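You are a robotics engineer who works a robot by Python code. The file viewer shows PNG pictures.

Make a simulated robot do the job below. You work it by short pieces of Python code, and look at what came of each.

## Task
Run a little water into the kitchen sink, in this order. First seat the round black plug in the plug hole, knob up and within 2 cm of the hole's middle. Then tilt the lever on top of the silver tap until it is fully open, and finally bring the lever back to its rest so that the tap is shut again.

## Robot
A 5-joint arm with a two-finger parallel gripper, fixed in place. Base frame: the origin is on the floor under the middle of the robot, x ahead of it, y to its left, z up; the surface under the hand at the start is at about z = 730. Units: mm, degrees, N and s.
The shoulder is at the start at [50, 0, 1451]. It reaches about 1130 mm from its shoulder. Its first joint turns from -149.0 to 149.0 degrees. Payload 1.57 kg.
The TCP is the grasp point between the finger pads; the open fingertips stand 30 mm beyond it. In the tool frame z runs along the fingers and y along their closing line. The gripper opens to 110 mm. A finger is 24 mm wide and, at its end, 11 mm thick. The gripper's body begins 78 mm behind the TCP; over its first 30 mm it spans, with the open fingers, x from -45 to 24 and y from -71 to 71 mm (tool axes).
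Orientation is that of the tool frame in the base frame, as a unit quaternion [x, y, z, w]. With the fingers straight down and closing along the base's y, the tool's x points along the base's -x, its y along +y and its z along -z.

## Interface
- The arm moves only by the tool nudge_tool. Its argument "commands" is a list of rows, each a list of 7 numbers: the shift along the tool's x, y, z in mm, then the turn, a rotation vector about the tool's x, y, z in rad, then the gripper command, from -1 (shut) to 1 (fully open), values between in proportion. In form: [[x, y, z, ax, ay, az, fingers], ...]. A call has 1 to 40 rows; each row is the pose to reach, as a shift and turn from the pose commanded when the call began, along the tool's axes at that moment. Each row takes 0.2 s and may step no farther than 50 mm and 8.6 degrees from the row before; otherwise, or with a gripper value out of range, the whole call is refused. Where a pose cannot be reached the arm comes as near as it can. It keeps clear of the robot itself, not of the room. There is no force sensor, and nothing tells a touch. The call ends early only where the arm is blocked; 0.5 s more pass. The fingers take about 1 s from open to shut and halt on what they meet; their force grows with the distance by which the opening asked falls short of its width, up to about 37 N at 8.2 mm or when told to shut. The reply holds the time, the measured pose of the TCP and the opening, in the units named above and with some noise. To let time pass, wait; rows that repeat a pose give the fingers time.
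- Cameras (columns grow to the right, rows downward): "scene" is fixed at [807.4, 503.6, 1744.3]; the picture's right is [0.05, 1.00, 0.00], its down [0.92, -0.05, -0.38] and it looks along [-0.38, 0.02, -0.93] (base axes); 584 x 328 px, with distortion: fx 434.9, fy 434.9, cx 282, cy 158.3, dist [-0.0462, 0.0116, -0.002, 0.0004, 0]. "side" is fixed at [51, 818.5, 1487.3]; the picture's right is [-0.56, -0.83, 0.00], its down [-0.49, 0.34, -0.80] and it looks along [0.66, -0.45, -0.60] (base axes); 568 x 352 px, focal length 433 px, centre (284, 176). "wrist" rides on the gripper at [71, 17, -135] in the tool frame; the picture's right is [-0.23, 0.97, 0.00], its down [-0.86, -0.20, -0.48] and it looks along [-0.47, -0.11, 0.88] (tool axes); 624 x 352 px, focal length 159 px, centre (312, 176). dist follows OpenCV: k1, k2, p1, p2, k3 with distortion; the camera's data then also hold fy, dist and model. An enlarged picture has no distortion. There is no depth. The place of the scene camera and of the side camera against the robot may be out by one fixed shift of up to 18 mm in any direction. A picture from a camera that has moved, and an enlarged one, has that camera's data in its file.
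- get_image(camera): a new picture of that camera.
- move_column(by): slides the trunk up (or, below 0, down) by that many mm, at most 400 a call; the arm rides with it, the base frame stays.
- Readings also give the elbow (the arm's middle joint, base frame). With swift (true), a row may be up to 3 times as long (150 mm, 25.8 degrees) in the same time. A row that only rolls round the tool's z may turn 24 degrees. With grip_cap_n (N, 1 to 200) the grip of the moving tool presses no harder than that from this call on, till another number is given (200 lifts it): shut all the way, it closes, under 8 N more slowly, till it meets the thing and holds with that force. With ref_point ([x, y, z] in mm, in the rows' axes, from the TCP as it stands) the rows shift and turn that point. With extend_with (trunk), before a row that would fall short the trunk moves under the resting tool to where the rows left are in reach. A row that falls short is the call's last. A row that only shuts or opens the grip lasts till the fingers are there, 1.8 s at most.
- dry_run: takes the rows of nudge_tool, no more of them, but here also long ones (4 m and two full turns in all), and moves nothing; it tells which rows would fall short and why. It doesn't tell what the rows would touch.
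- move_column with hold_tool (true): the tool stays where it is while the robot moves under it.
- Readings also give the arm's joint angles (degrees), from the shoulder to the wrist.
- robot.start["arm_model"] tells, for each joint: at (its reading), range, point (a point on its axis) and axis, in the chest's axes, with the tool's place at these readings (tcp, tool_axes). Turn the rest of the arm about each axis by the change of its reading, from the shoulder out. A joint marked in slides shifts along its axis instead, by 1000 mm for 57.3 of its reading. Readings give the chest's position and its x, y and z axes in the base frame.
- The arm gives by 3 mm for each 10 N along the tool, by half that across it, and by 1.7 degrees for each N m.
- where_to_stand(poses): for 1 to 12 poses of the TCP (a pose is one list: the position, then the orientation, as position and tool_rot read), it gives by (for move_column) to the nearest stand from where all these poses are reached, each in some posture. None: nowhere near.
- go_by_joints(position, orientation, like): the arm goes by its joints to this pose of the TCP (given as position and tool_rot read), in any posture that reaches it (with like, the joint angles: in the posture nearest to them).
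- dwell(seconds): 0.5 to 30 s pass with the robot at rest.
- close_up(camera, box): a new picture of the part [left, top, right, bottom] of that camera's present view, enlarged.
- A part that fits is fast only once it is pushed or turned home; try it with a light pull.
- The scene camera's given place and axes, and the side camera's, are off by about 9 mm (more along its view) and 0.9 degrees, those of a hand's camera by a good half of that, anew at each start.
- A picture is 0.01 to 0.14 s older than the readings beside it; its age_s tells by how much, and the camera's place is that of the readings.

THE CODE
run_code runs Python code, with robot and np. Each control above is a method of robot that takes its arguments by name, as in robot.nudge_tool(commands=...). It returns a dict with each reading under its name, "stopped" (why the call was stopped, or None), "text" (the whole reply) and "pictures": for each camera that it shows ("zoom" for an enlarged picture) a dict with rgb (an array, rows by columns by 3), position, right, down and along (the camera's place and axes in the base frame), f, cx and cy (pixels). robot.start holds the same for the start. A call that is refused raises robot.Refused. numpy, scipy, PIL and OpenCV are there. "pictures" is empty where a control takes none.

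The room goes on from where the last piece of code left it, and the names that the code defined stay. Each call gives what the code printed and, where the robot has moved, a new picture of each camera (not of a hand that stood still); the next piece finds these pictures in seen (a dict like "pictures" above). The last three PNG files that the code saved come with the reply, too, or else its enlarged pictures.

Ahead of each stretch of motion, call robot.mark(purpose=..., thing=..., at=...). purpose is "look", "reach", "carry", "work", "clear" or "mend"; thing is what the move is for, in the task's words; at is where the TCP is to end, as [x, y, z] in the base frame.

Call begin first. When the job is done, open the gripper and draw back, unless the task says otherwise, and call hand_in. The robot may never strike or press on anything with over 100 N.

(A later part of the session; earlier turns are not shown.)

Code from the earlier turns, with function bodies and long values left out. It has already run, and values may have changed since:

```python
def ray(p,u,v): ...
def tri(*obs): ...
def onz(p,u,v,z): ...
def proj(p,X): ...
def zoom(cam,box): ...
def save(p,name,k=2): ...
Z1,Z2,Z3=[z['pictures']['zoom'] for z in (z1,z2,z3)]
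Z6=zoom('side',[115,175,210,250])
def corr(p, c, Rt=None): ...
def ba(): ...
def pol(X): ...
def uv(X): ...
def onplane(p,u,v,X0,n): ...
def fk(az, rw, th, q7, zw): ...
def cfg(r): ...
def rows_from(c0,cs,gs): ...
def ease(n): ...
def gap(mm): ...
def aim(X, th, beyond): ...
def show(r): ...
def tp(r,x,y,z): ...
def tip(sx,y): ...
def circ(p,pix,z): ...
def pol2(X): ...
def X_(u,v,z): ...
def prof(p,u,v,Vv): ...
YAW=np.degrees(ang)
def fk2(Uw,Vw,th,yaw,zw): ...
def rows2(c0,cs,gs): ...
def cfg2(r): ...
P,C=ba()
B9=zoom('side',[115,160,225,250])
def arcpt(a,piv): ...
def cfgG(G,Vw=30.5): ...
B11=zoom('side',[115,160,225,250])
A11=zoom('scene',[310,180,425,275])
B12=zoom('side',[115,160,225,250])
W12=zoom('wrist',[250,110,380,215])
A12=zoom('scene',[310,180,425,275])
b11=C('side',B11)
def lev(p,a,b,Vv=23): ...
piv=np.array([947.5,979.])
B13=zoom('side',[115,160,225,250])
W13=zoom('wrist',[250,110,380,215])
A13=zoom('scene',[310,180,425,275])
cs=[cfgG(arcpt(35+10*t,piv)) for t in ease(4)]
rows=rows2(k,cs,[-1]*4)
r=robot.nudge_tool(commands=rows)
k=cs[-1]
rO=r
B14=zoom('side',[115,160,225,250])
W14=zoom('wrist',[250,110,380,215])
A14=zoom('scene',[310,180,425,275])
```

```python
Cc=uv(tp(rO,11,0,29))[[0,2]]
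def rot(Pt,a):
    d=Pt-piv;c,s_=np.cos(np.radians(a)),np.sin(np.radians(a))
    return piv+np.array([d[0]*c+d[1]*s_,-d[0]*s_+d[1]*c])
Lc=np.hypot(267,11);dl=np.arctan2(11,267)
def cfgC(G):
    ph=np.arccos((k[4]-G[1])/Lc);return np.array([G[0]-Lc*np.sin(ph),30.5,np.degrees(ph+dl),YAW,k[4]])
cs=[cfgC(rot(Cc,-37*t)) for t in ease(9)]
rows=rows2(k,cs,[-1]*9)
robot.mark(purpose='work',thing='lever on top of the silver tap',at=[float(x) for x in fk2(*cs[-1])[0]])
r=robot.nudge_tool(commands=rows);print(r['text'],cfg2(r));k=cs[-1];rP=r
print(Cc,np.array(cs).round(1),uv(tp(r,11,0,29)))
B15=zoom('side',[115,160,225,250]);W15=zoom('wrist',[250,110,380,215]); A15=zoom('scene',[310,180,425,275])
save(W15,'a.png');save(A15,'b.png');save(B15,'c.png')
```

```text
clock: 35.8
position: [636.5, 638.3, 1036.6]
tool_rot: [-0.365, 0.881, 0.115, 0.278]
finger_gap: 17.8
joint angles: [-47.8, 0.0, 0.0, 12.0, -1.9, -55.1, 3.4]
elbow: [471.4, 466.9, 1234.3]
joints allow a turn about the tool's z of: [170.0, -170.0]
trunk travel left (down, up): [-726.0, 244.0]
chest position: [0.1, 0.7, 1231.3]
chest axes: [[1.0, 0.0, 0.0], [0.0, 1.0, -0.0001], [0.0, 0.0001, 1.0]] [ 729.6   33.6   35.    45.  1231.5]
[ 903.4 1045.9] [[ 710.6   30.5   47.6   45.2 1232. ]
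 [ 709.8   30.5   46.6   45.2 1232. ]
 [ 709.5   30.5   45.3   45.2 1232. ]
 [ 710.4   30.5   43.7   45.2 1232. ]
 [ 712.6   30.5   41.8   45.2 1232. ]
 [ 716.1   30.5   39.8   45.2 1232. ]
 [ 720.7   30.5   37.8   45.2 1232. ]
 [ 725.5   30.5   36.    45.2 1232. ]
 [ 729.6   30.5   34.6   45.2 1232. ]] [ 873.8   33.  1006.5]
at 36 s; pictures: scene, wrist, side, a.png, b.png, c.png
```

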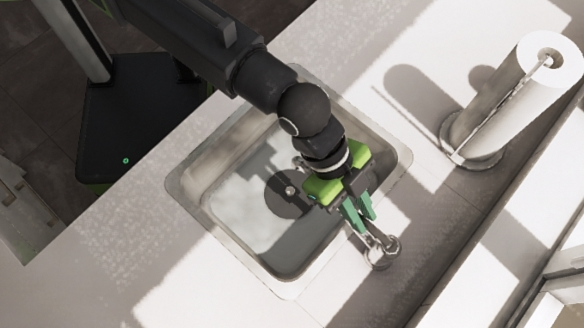

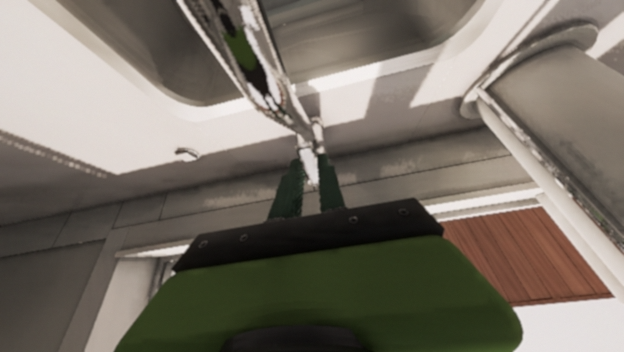

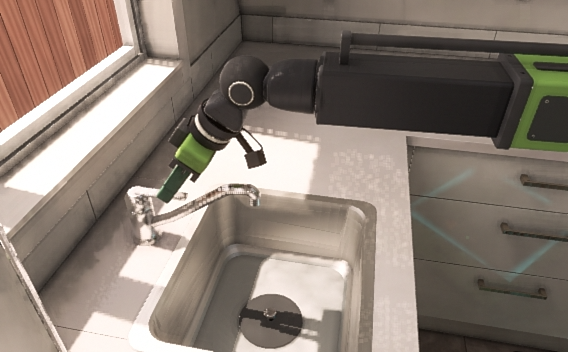

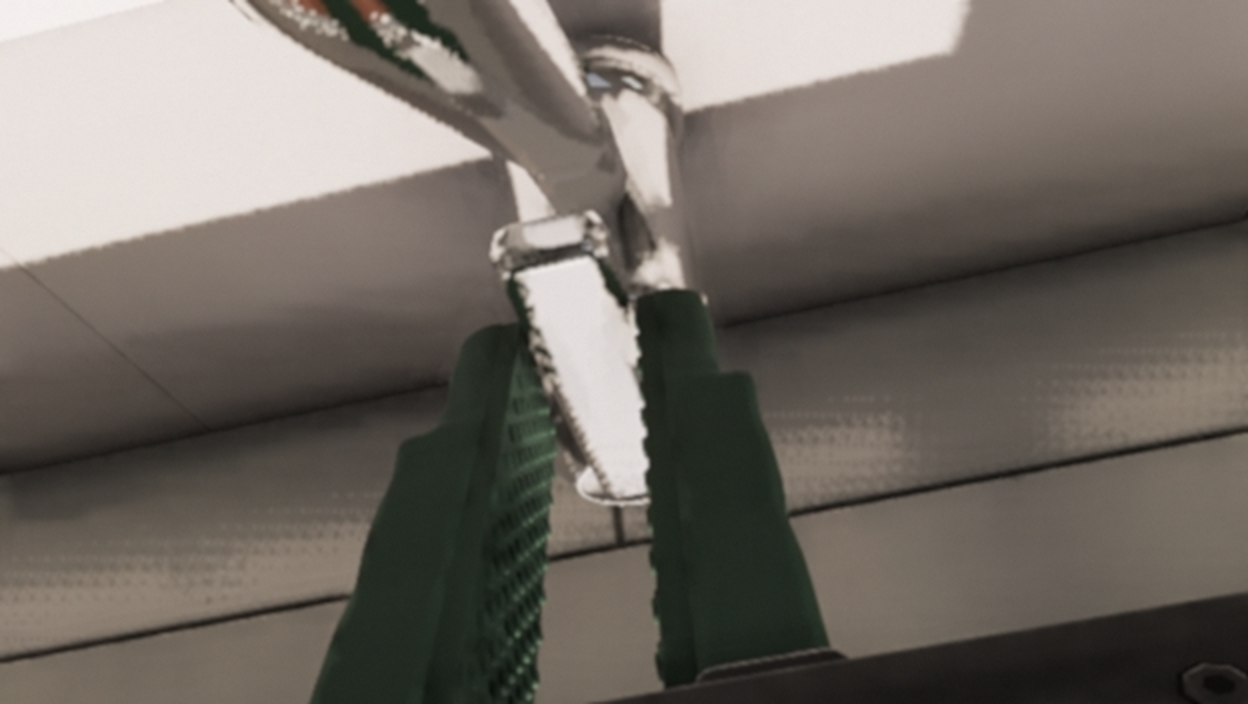

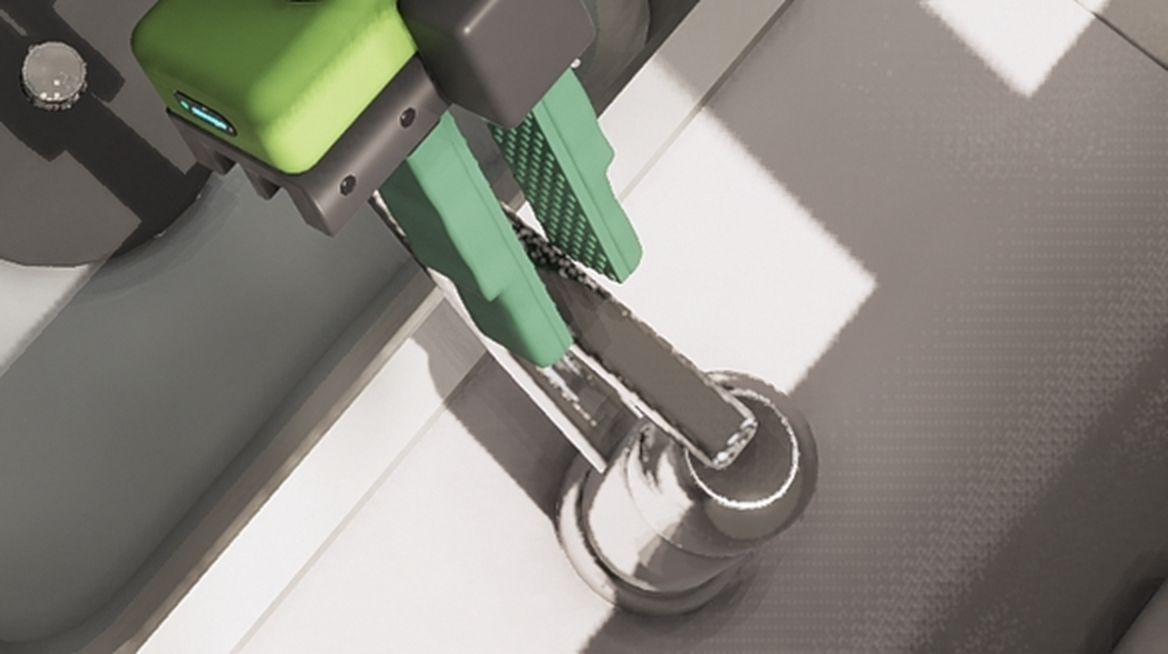

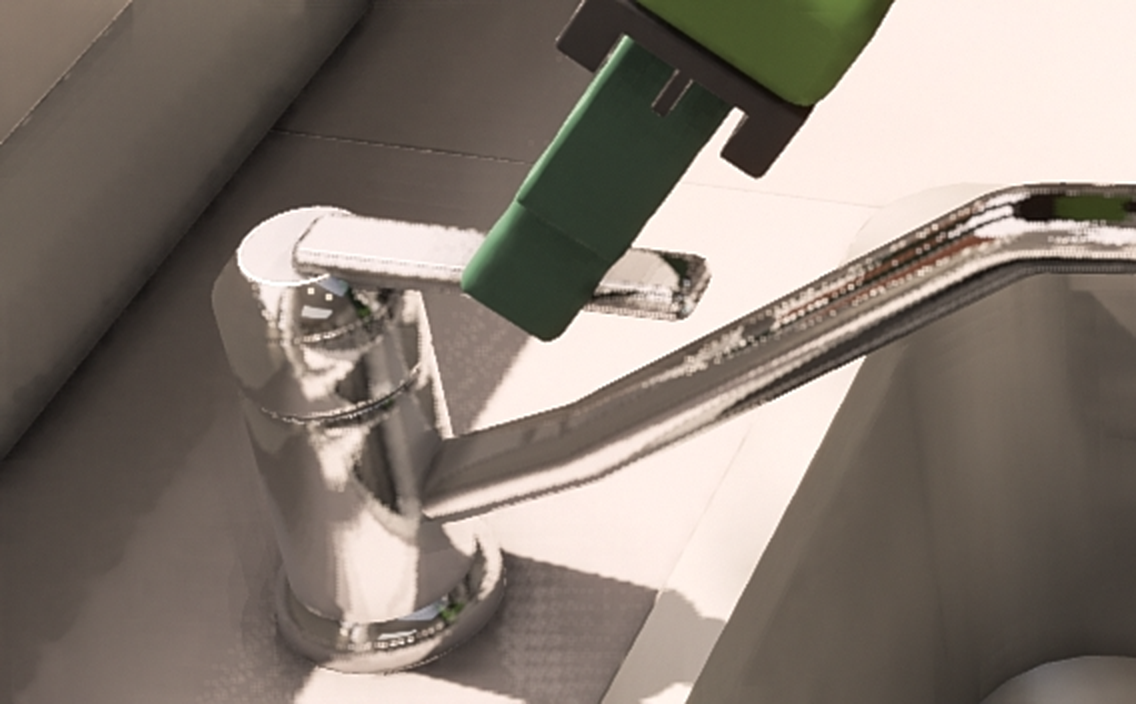

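```python
cs=[cfgC(rot(Cc,-37-4.5*t)) for t in (0.55,1)]
rows=rows2(k,cs,[-1]*2)
robot.mark(purpose='work',thing='lever on top of the silver tap',at=[float(x) for x in fk2(*cs[-1])[0]])
r=robot.nudge_tool(commands=rows);print(r['text'],cfg2(r));k=cs[-1];rQ=r
print(k,uv(tp(r,11,0,29)))
B16=zoom('side',[115,160,225,250])
save(np.vstack([B9['rgb'][80:230,80:400],B16['rgb'][80:230,80:400]]),'a.png',3);save(B16,'c.png')
```

```text
clock: 37.2
position: [637.1, 636.3, 1031.3]
tool_rot: [-0.367, 0.887, 0.108, 0.259]
finger_gap: 18.1
joint angles: [-47.7, 0.0, 0.0, 12.5, -1.7, -57.5, 3.2]
elbow: [479.7, 471.7, 1233.6]
joints allow a turn about the tool's z of: [170.0, -170.0]
trunk travel left (down, up): [-726.0, 244.0]
chest position: [-2.0, -0.2, 1232.8]
chest axes: [[1.0, 0.0, 0.0008], [0.0, 1.0, 0.0004], [-0.0008, -0.0004, 1.0]] [ 737.    31.5   32.6   45.  1231.8]
[ 737.73341119   30.5          32.06130784   45.23873974 1232.        ] [ 871.6   31.2 1000.9]
at 37 s; pictures: scene, wrist, side, a.png, c.png
```

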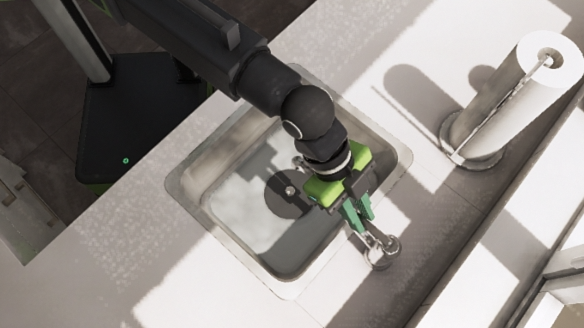

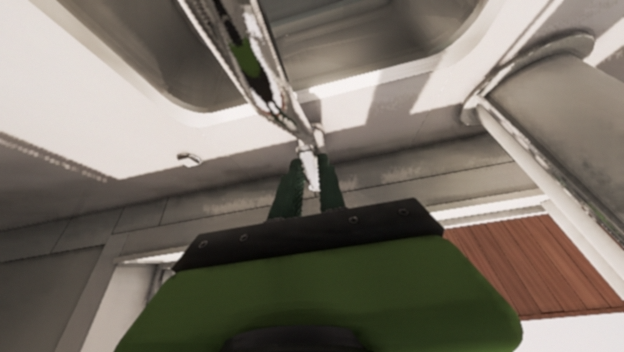

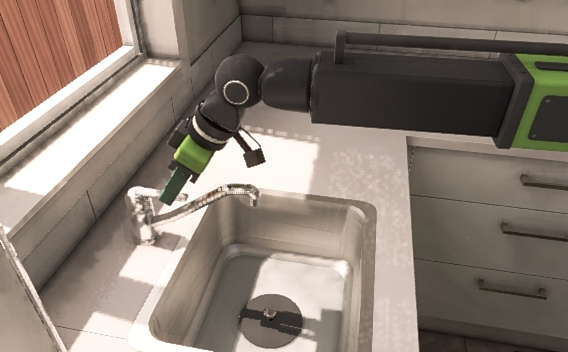

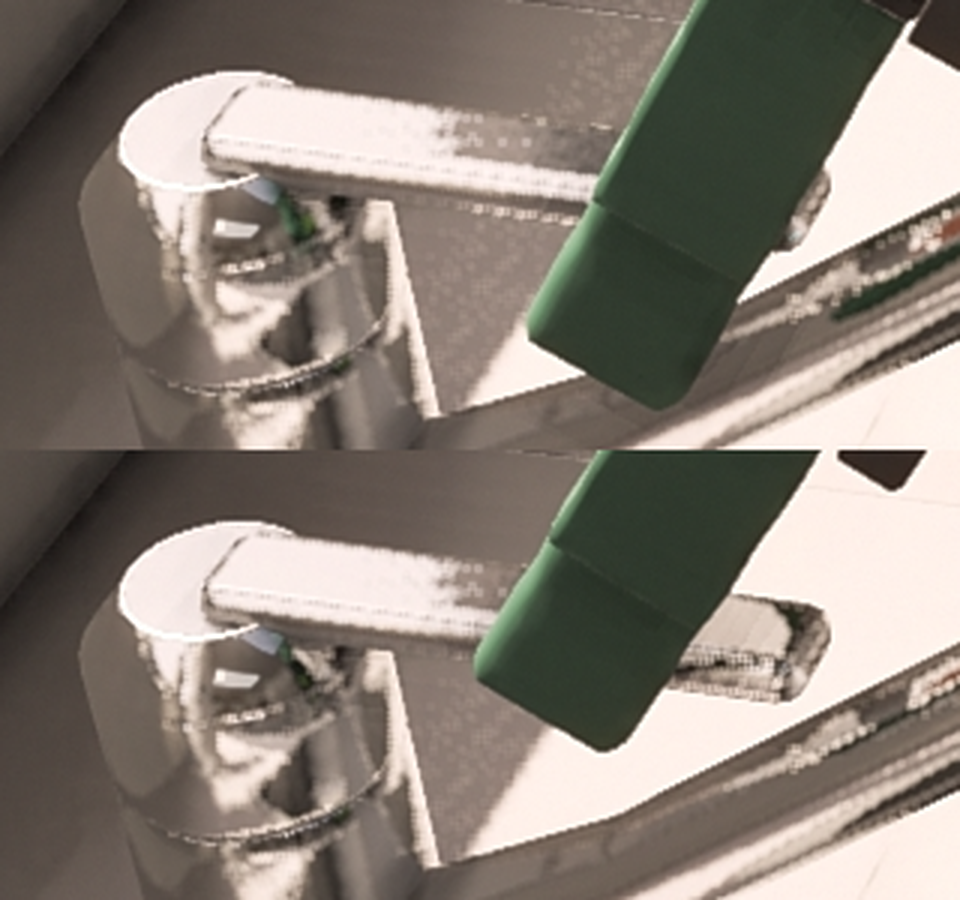

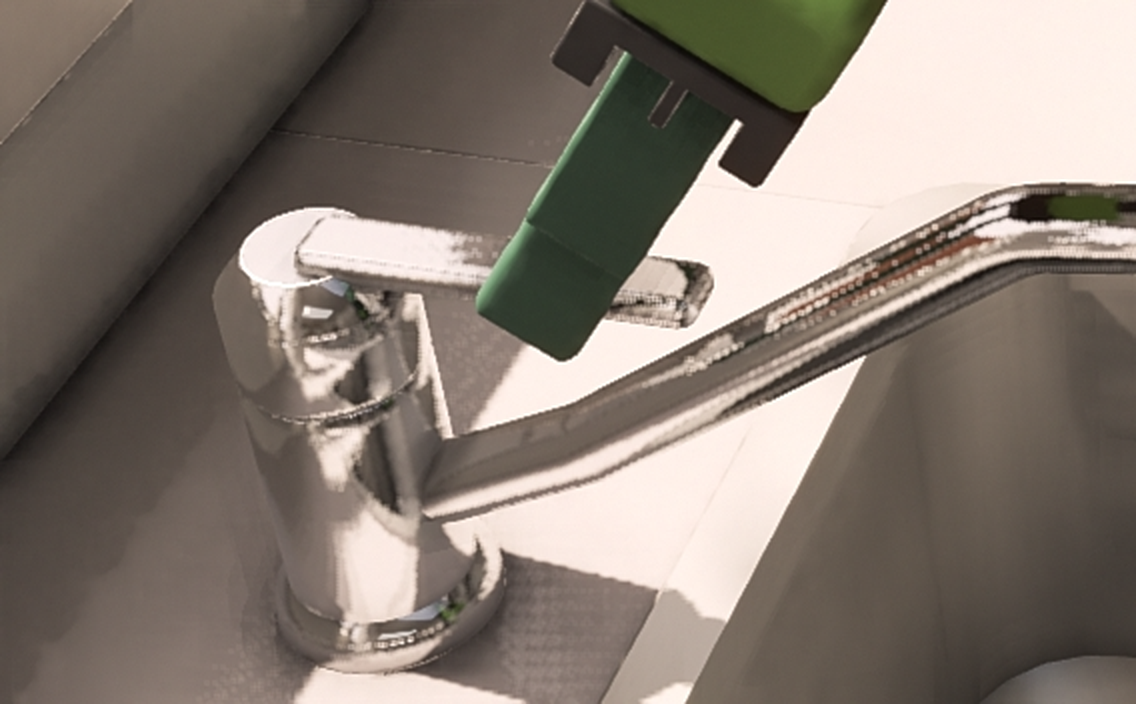

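```python
p=fk2(*k)[0]+[0,0,170]
robot.mark(purpose='clear',thing='lever on top of the silver tap',at=[float(x) for x in p])
r=robot.nudge_tool(commands=[[0,0,0,0,0,0,1]]);print(r['finger_gap'],r['stopped'])
r=robot.move_column(by=170);print(r['text'])
B17=zoom('side',[115,175,210,250]);B18=zoom('side',[230,250,330,350]);A17=zoom('scene',[220,160,330,260])
save(np.vstack([Z6['rgb'],B17['rgb']]),'a.png',1)
save(np.vstack([Z2['rgb'],B18['rgb']]),'b.png',1)
save(np.vstack([Z1['rgb'],A17['rgb']]),'c.png',1)
```

```text
109.9 None
clock: 40.8
position: [635.2, 637.0, 1198.7]
tool_rot: [-0.369, 0.888, 0.105, 0.254]
finger_gap: 109.9
joint angles: [-47.7, 0.0, 0.0, 12.5, -1.7, -58.0, 2.9]
elbow: [479.7, 470.6, 1399.3]
trunk travel left (down, up): [-896.0, 74.0]
chest position: [-0.5, 0.8, 1401.4]
chest axes: [[1.0, 0.0, 0.0001], [0.0, 1.0, -0.0001], [-0.0001, 0.0001, 1.0]]
at 41 s; pictures: scene, wrist, side, a.png, b.png, c.png
```

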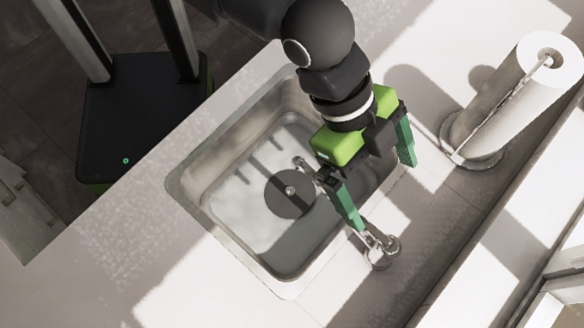

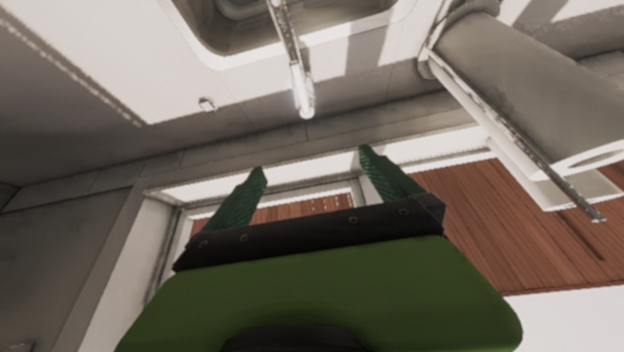

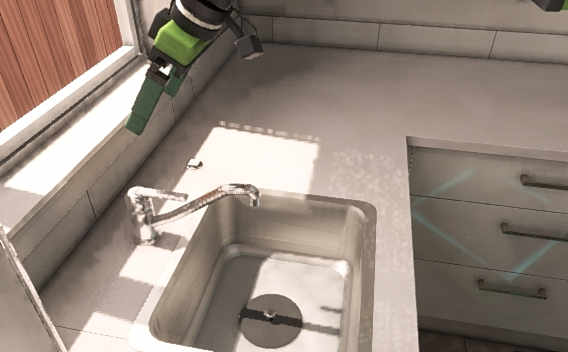

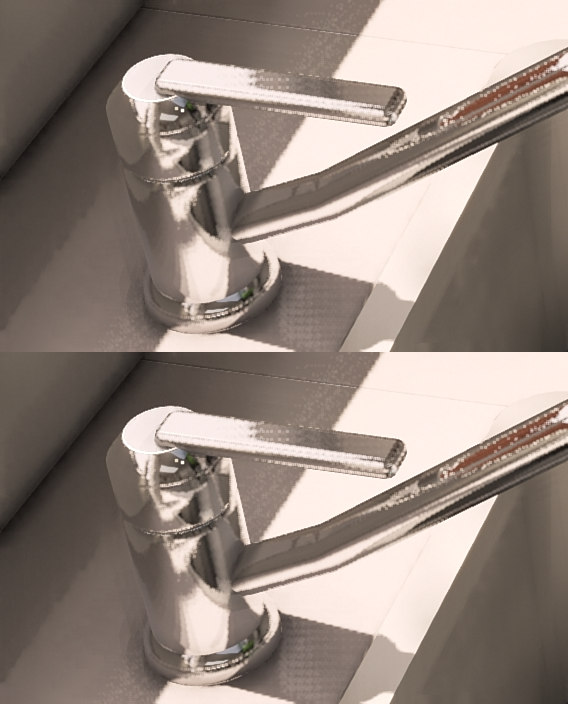

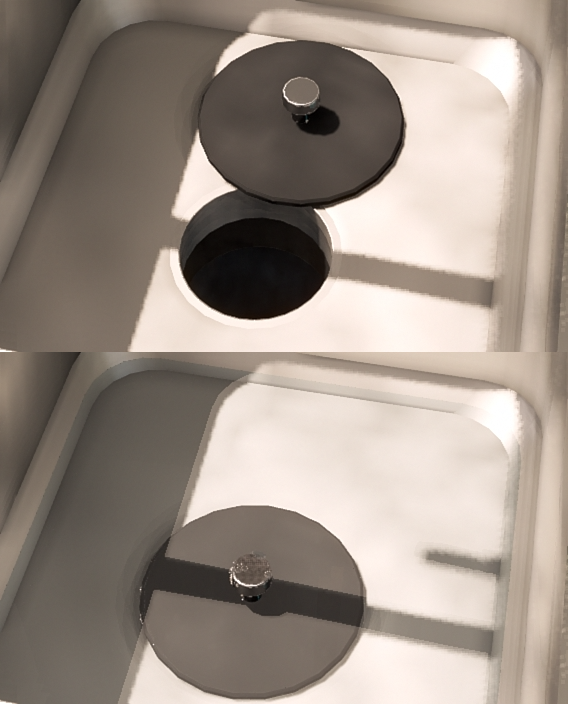

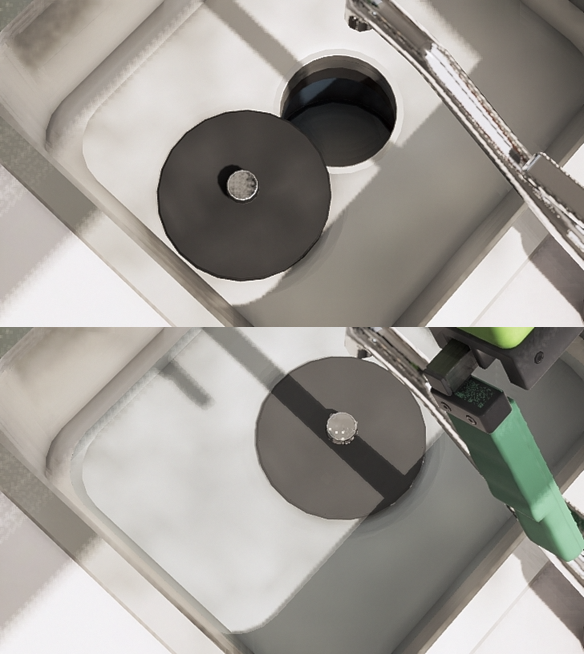

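Request:
hand_in()

```text
Handed in.
```

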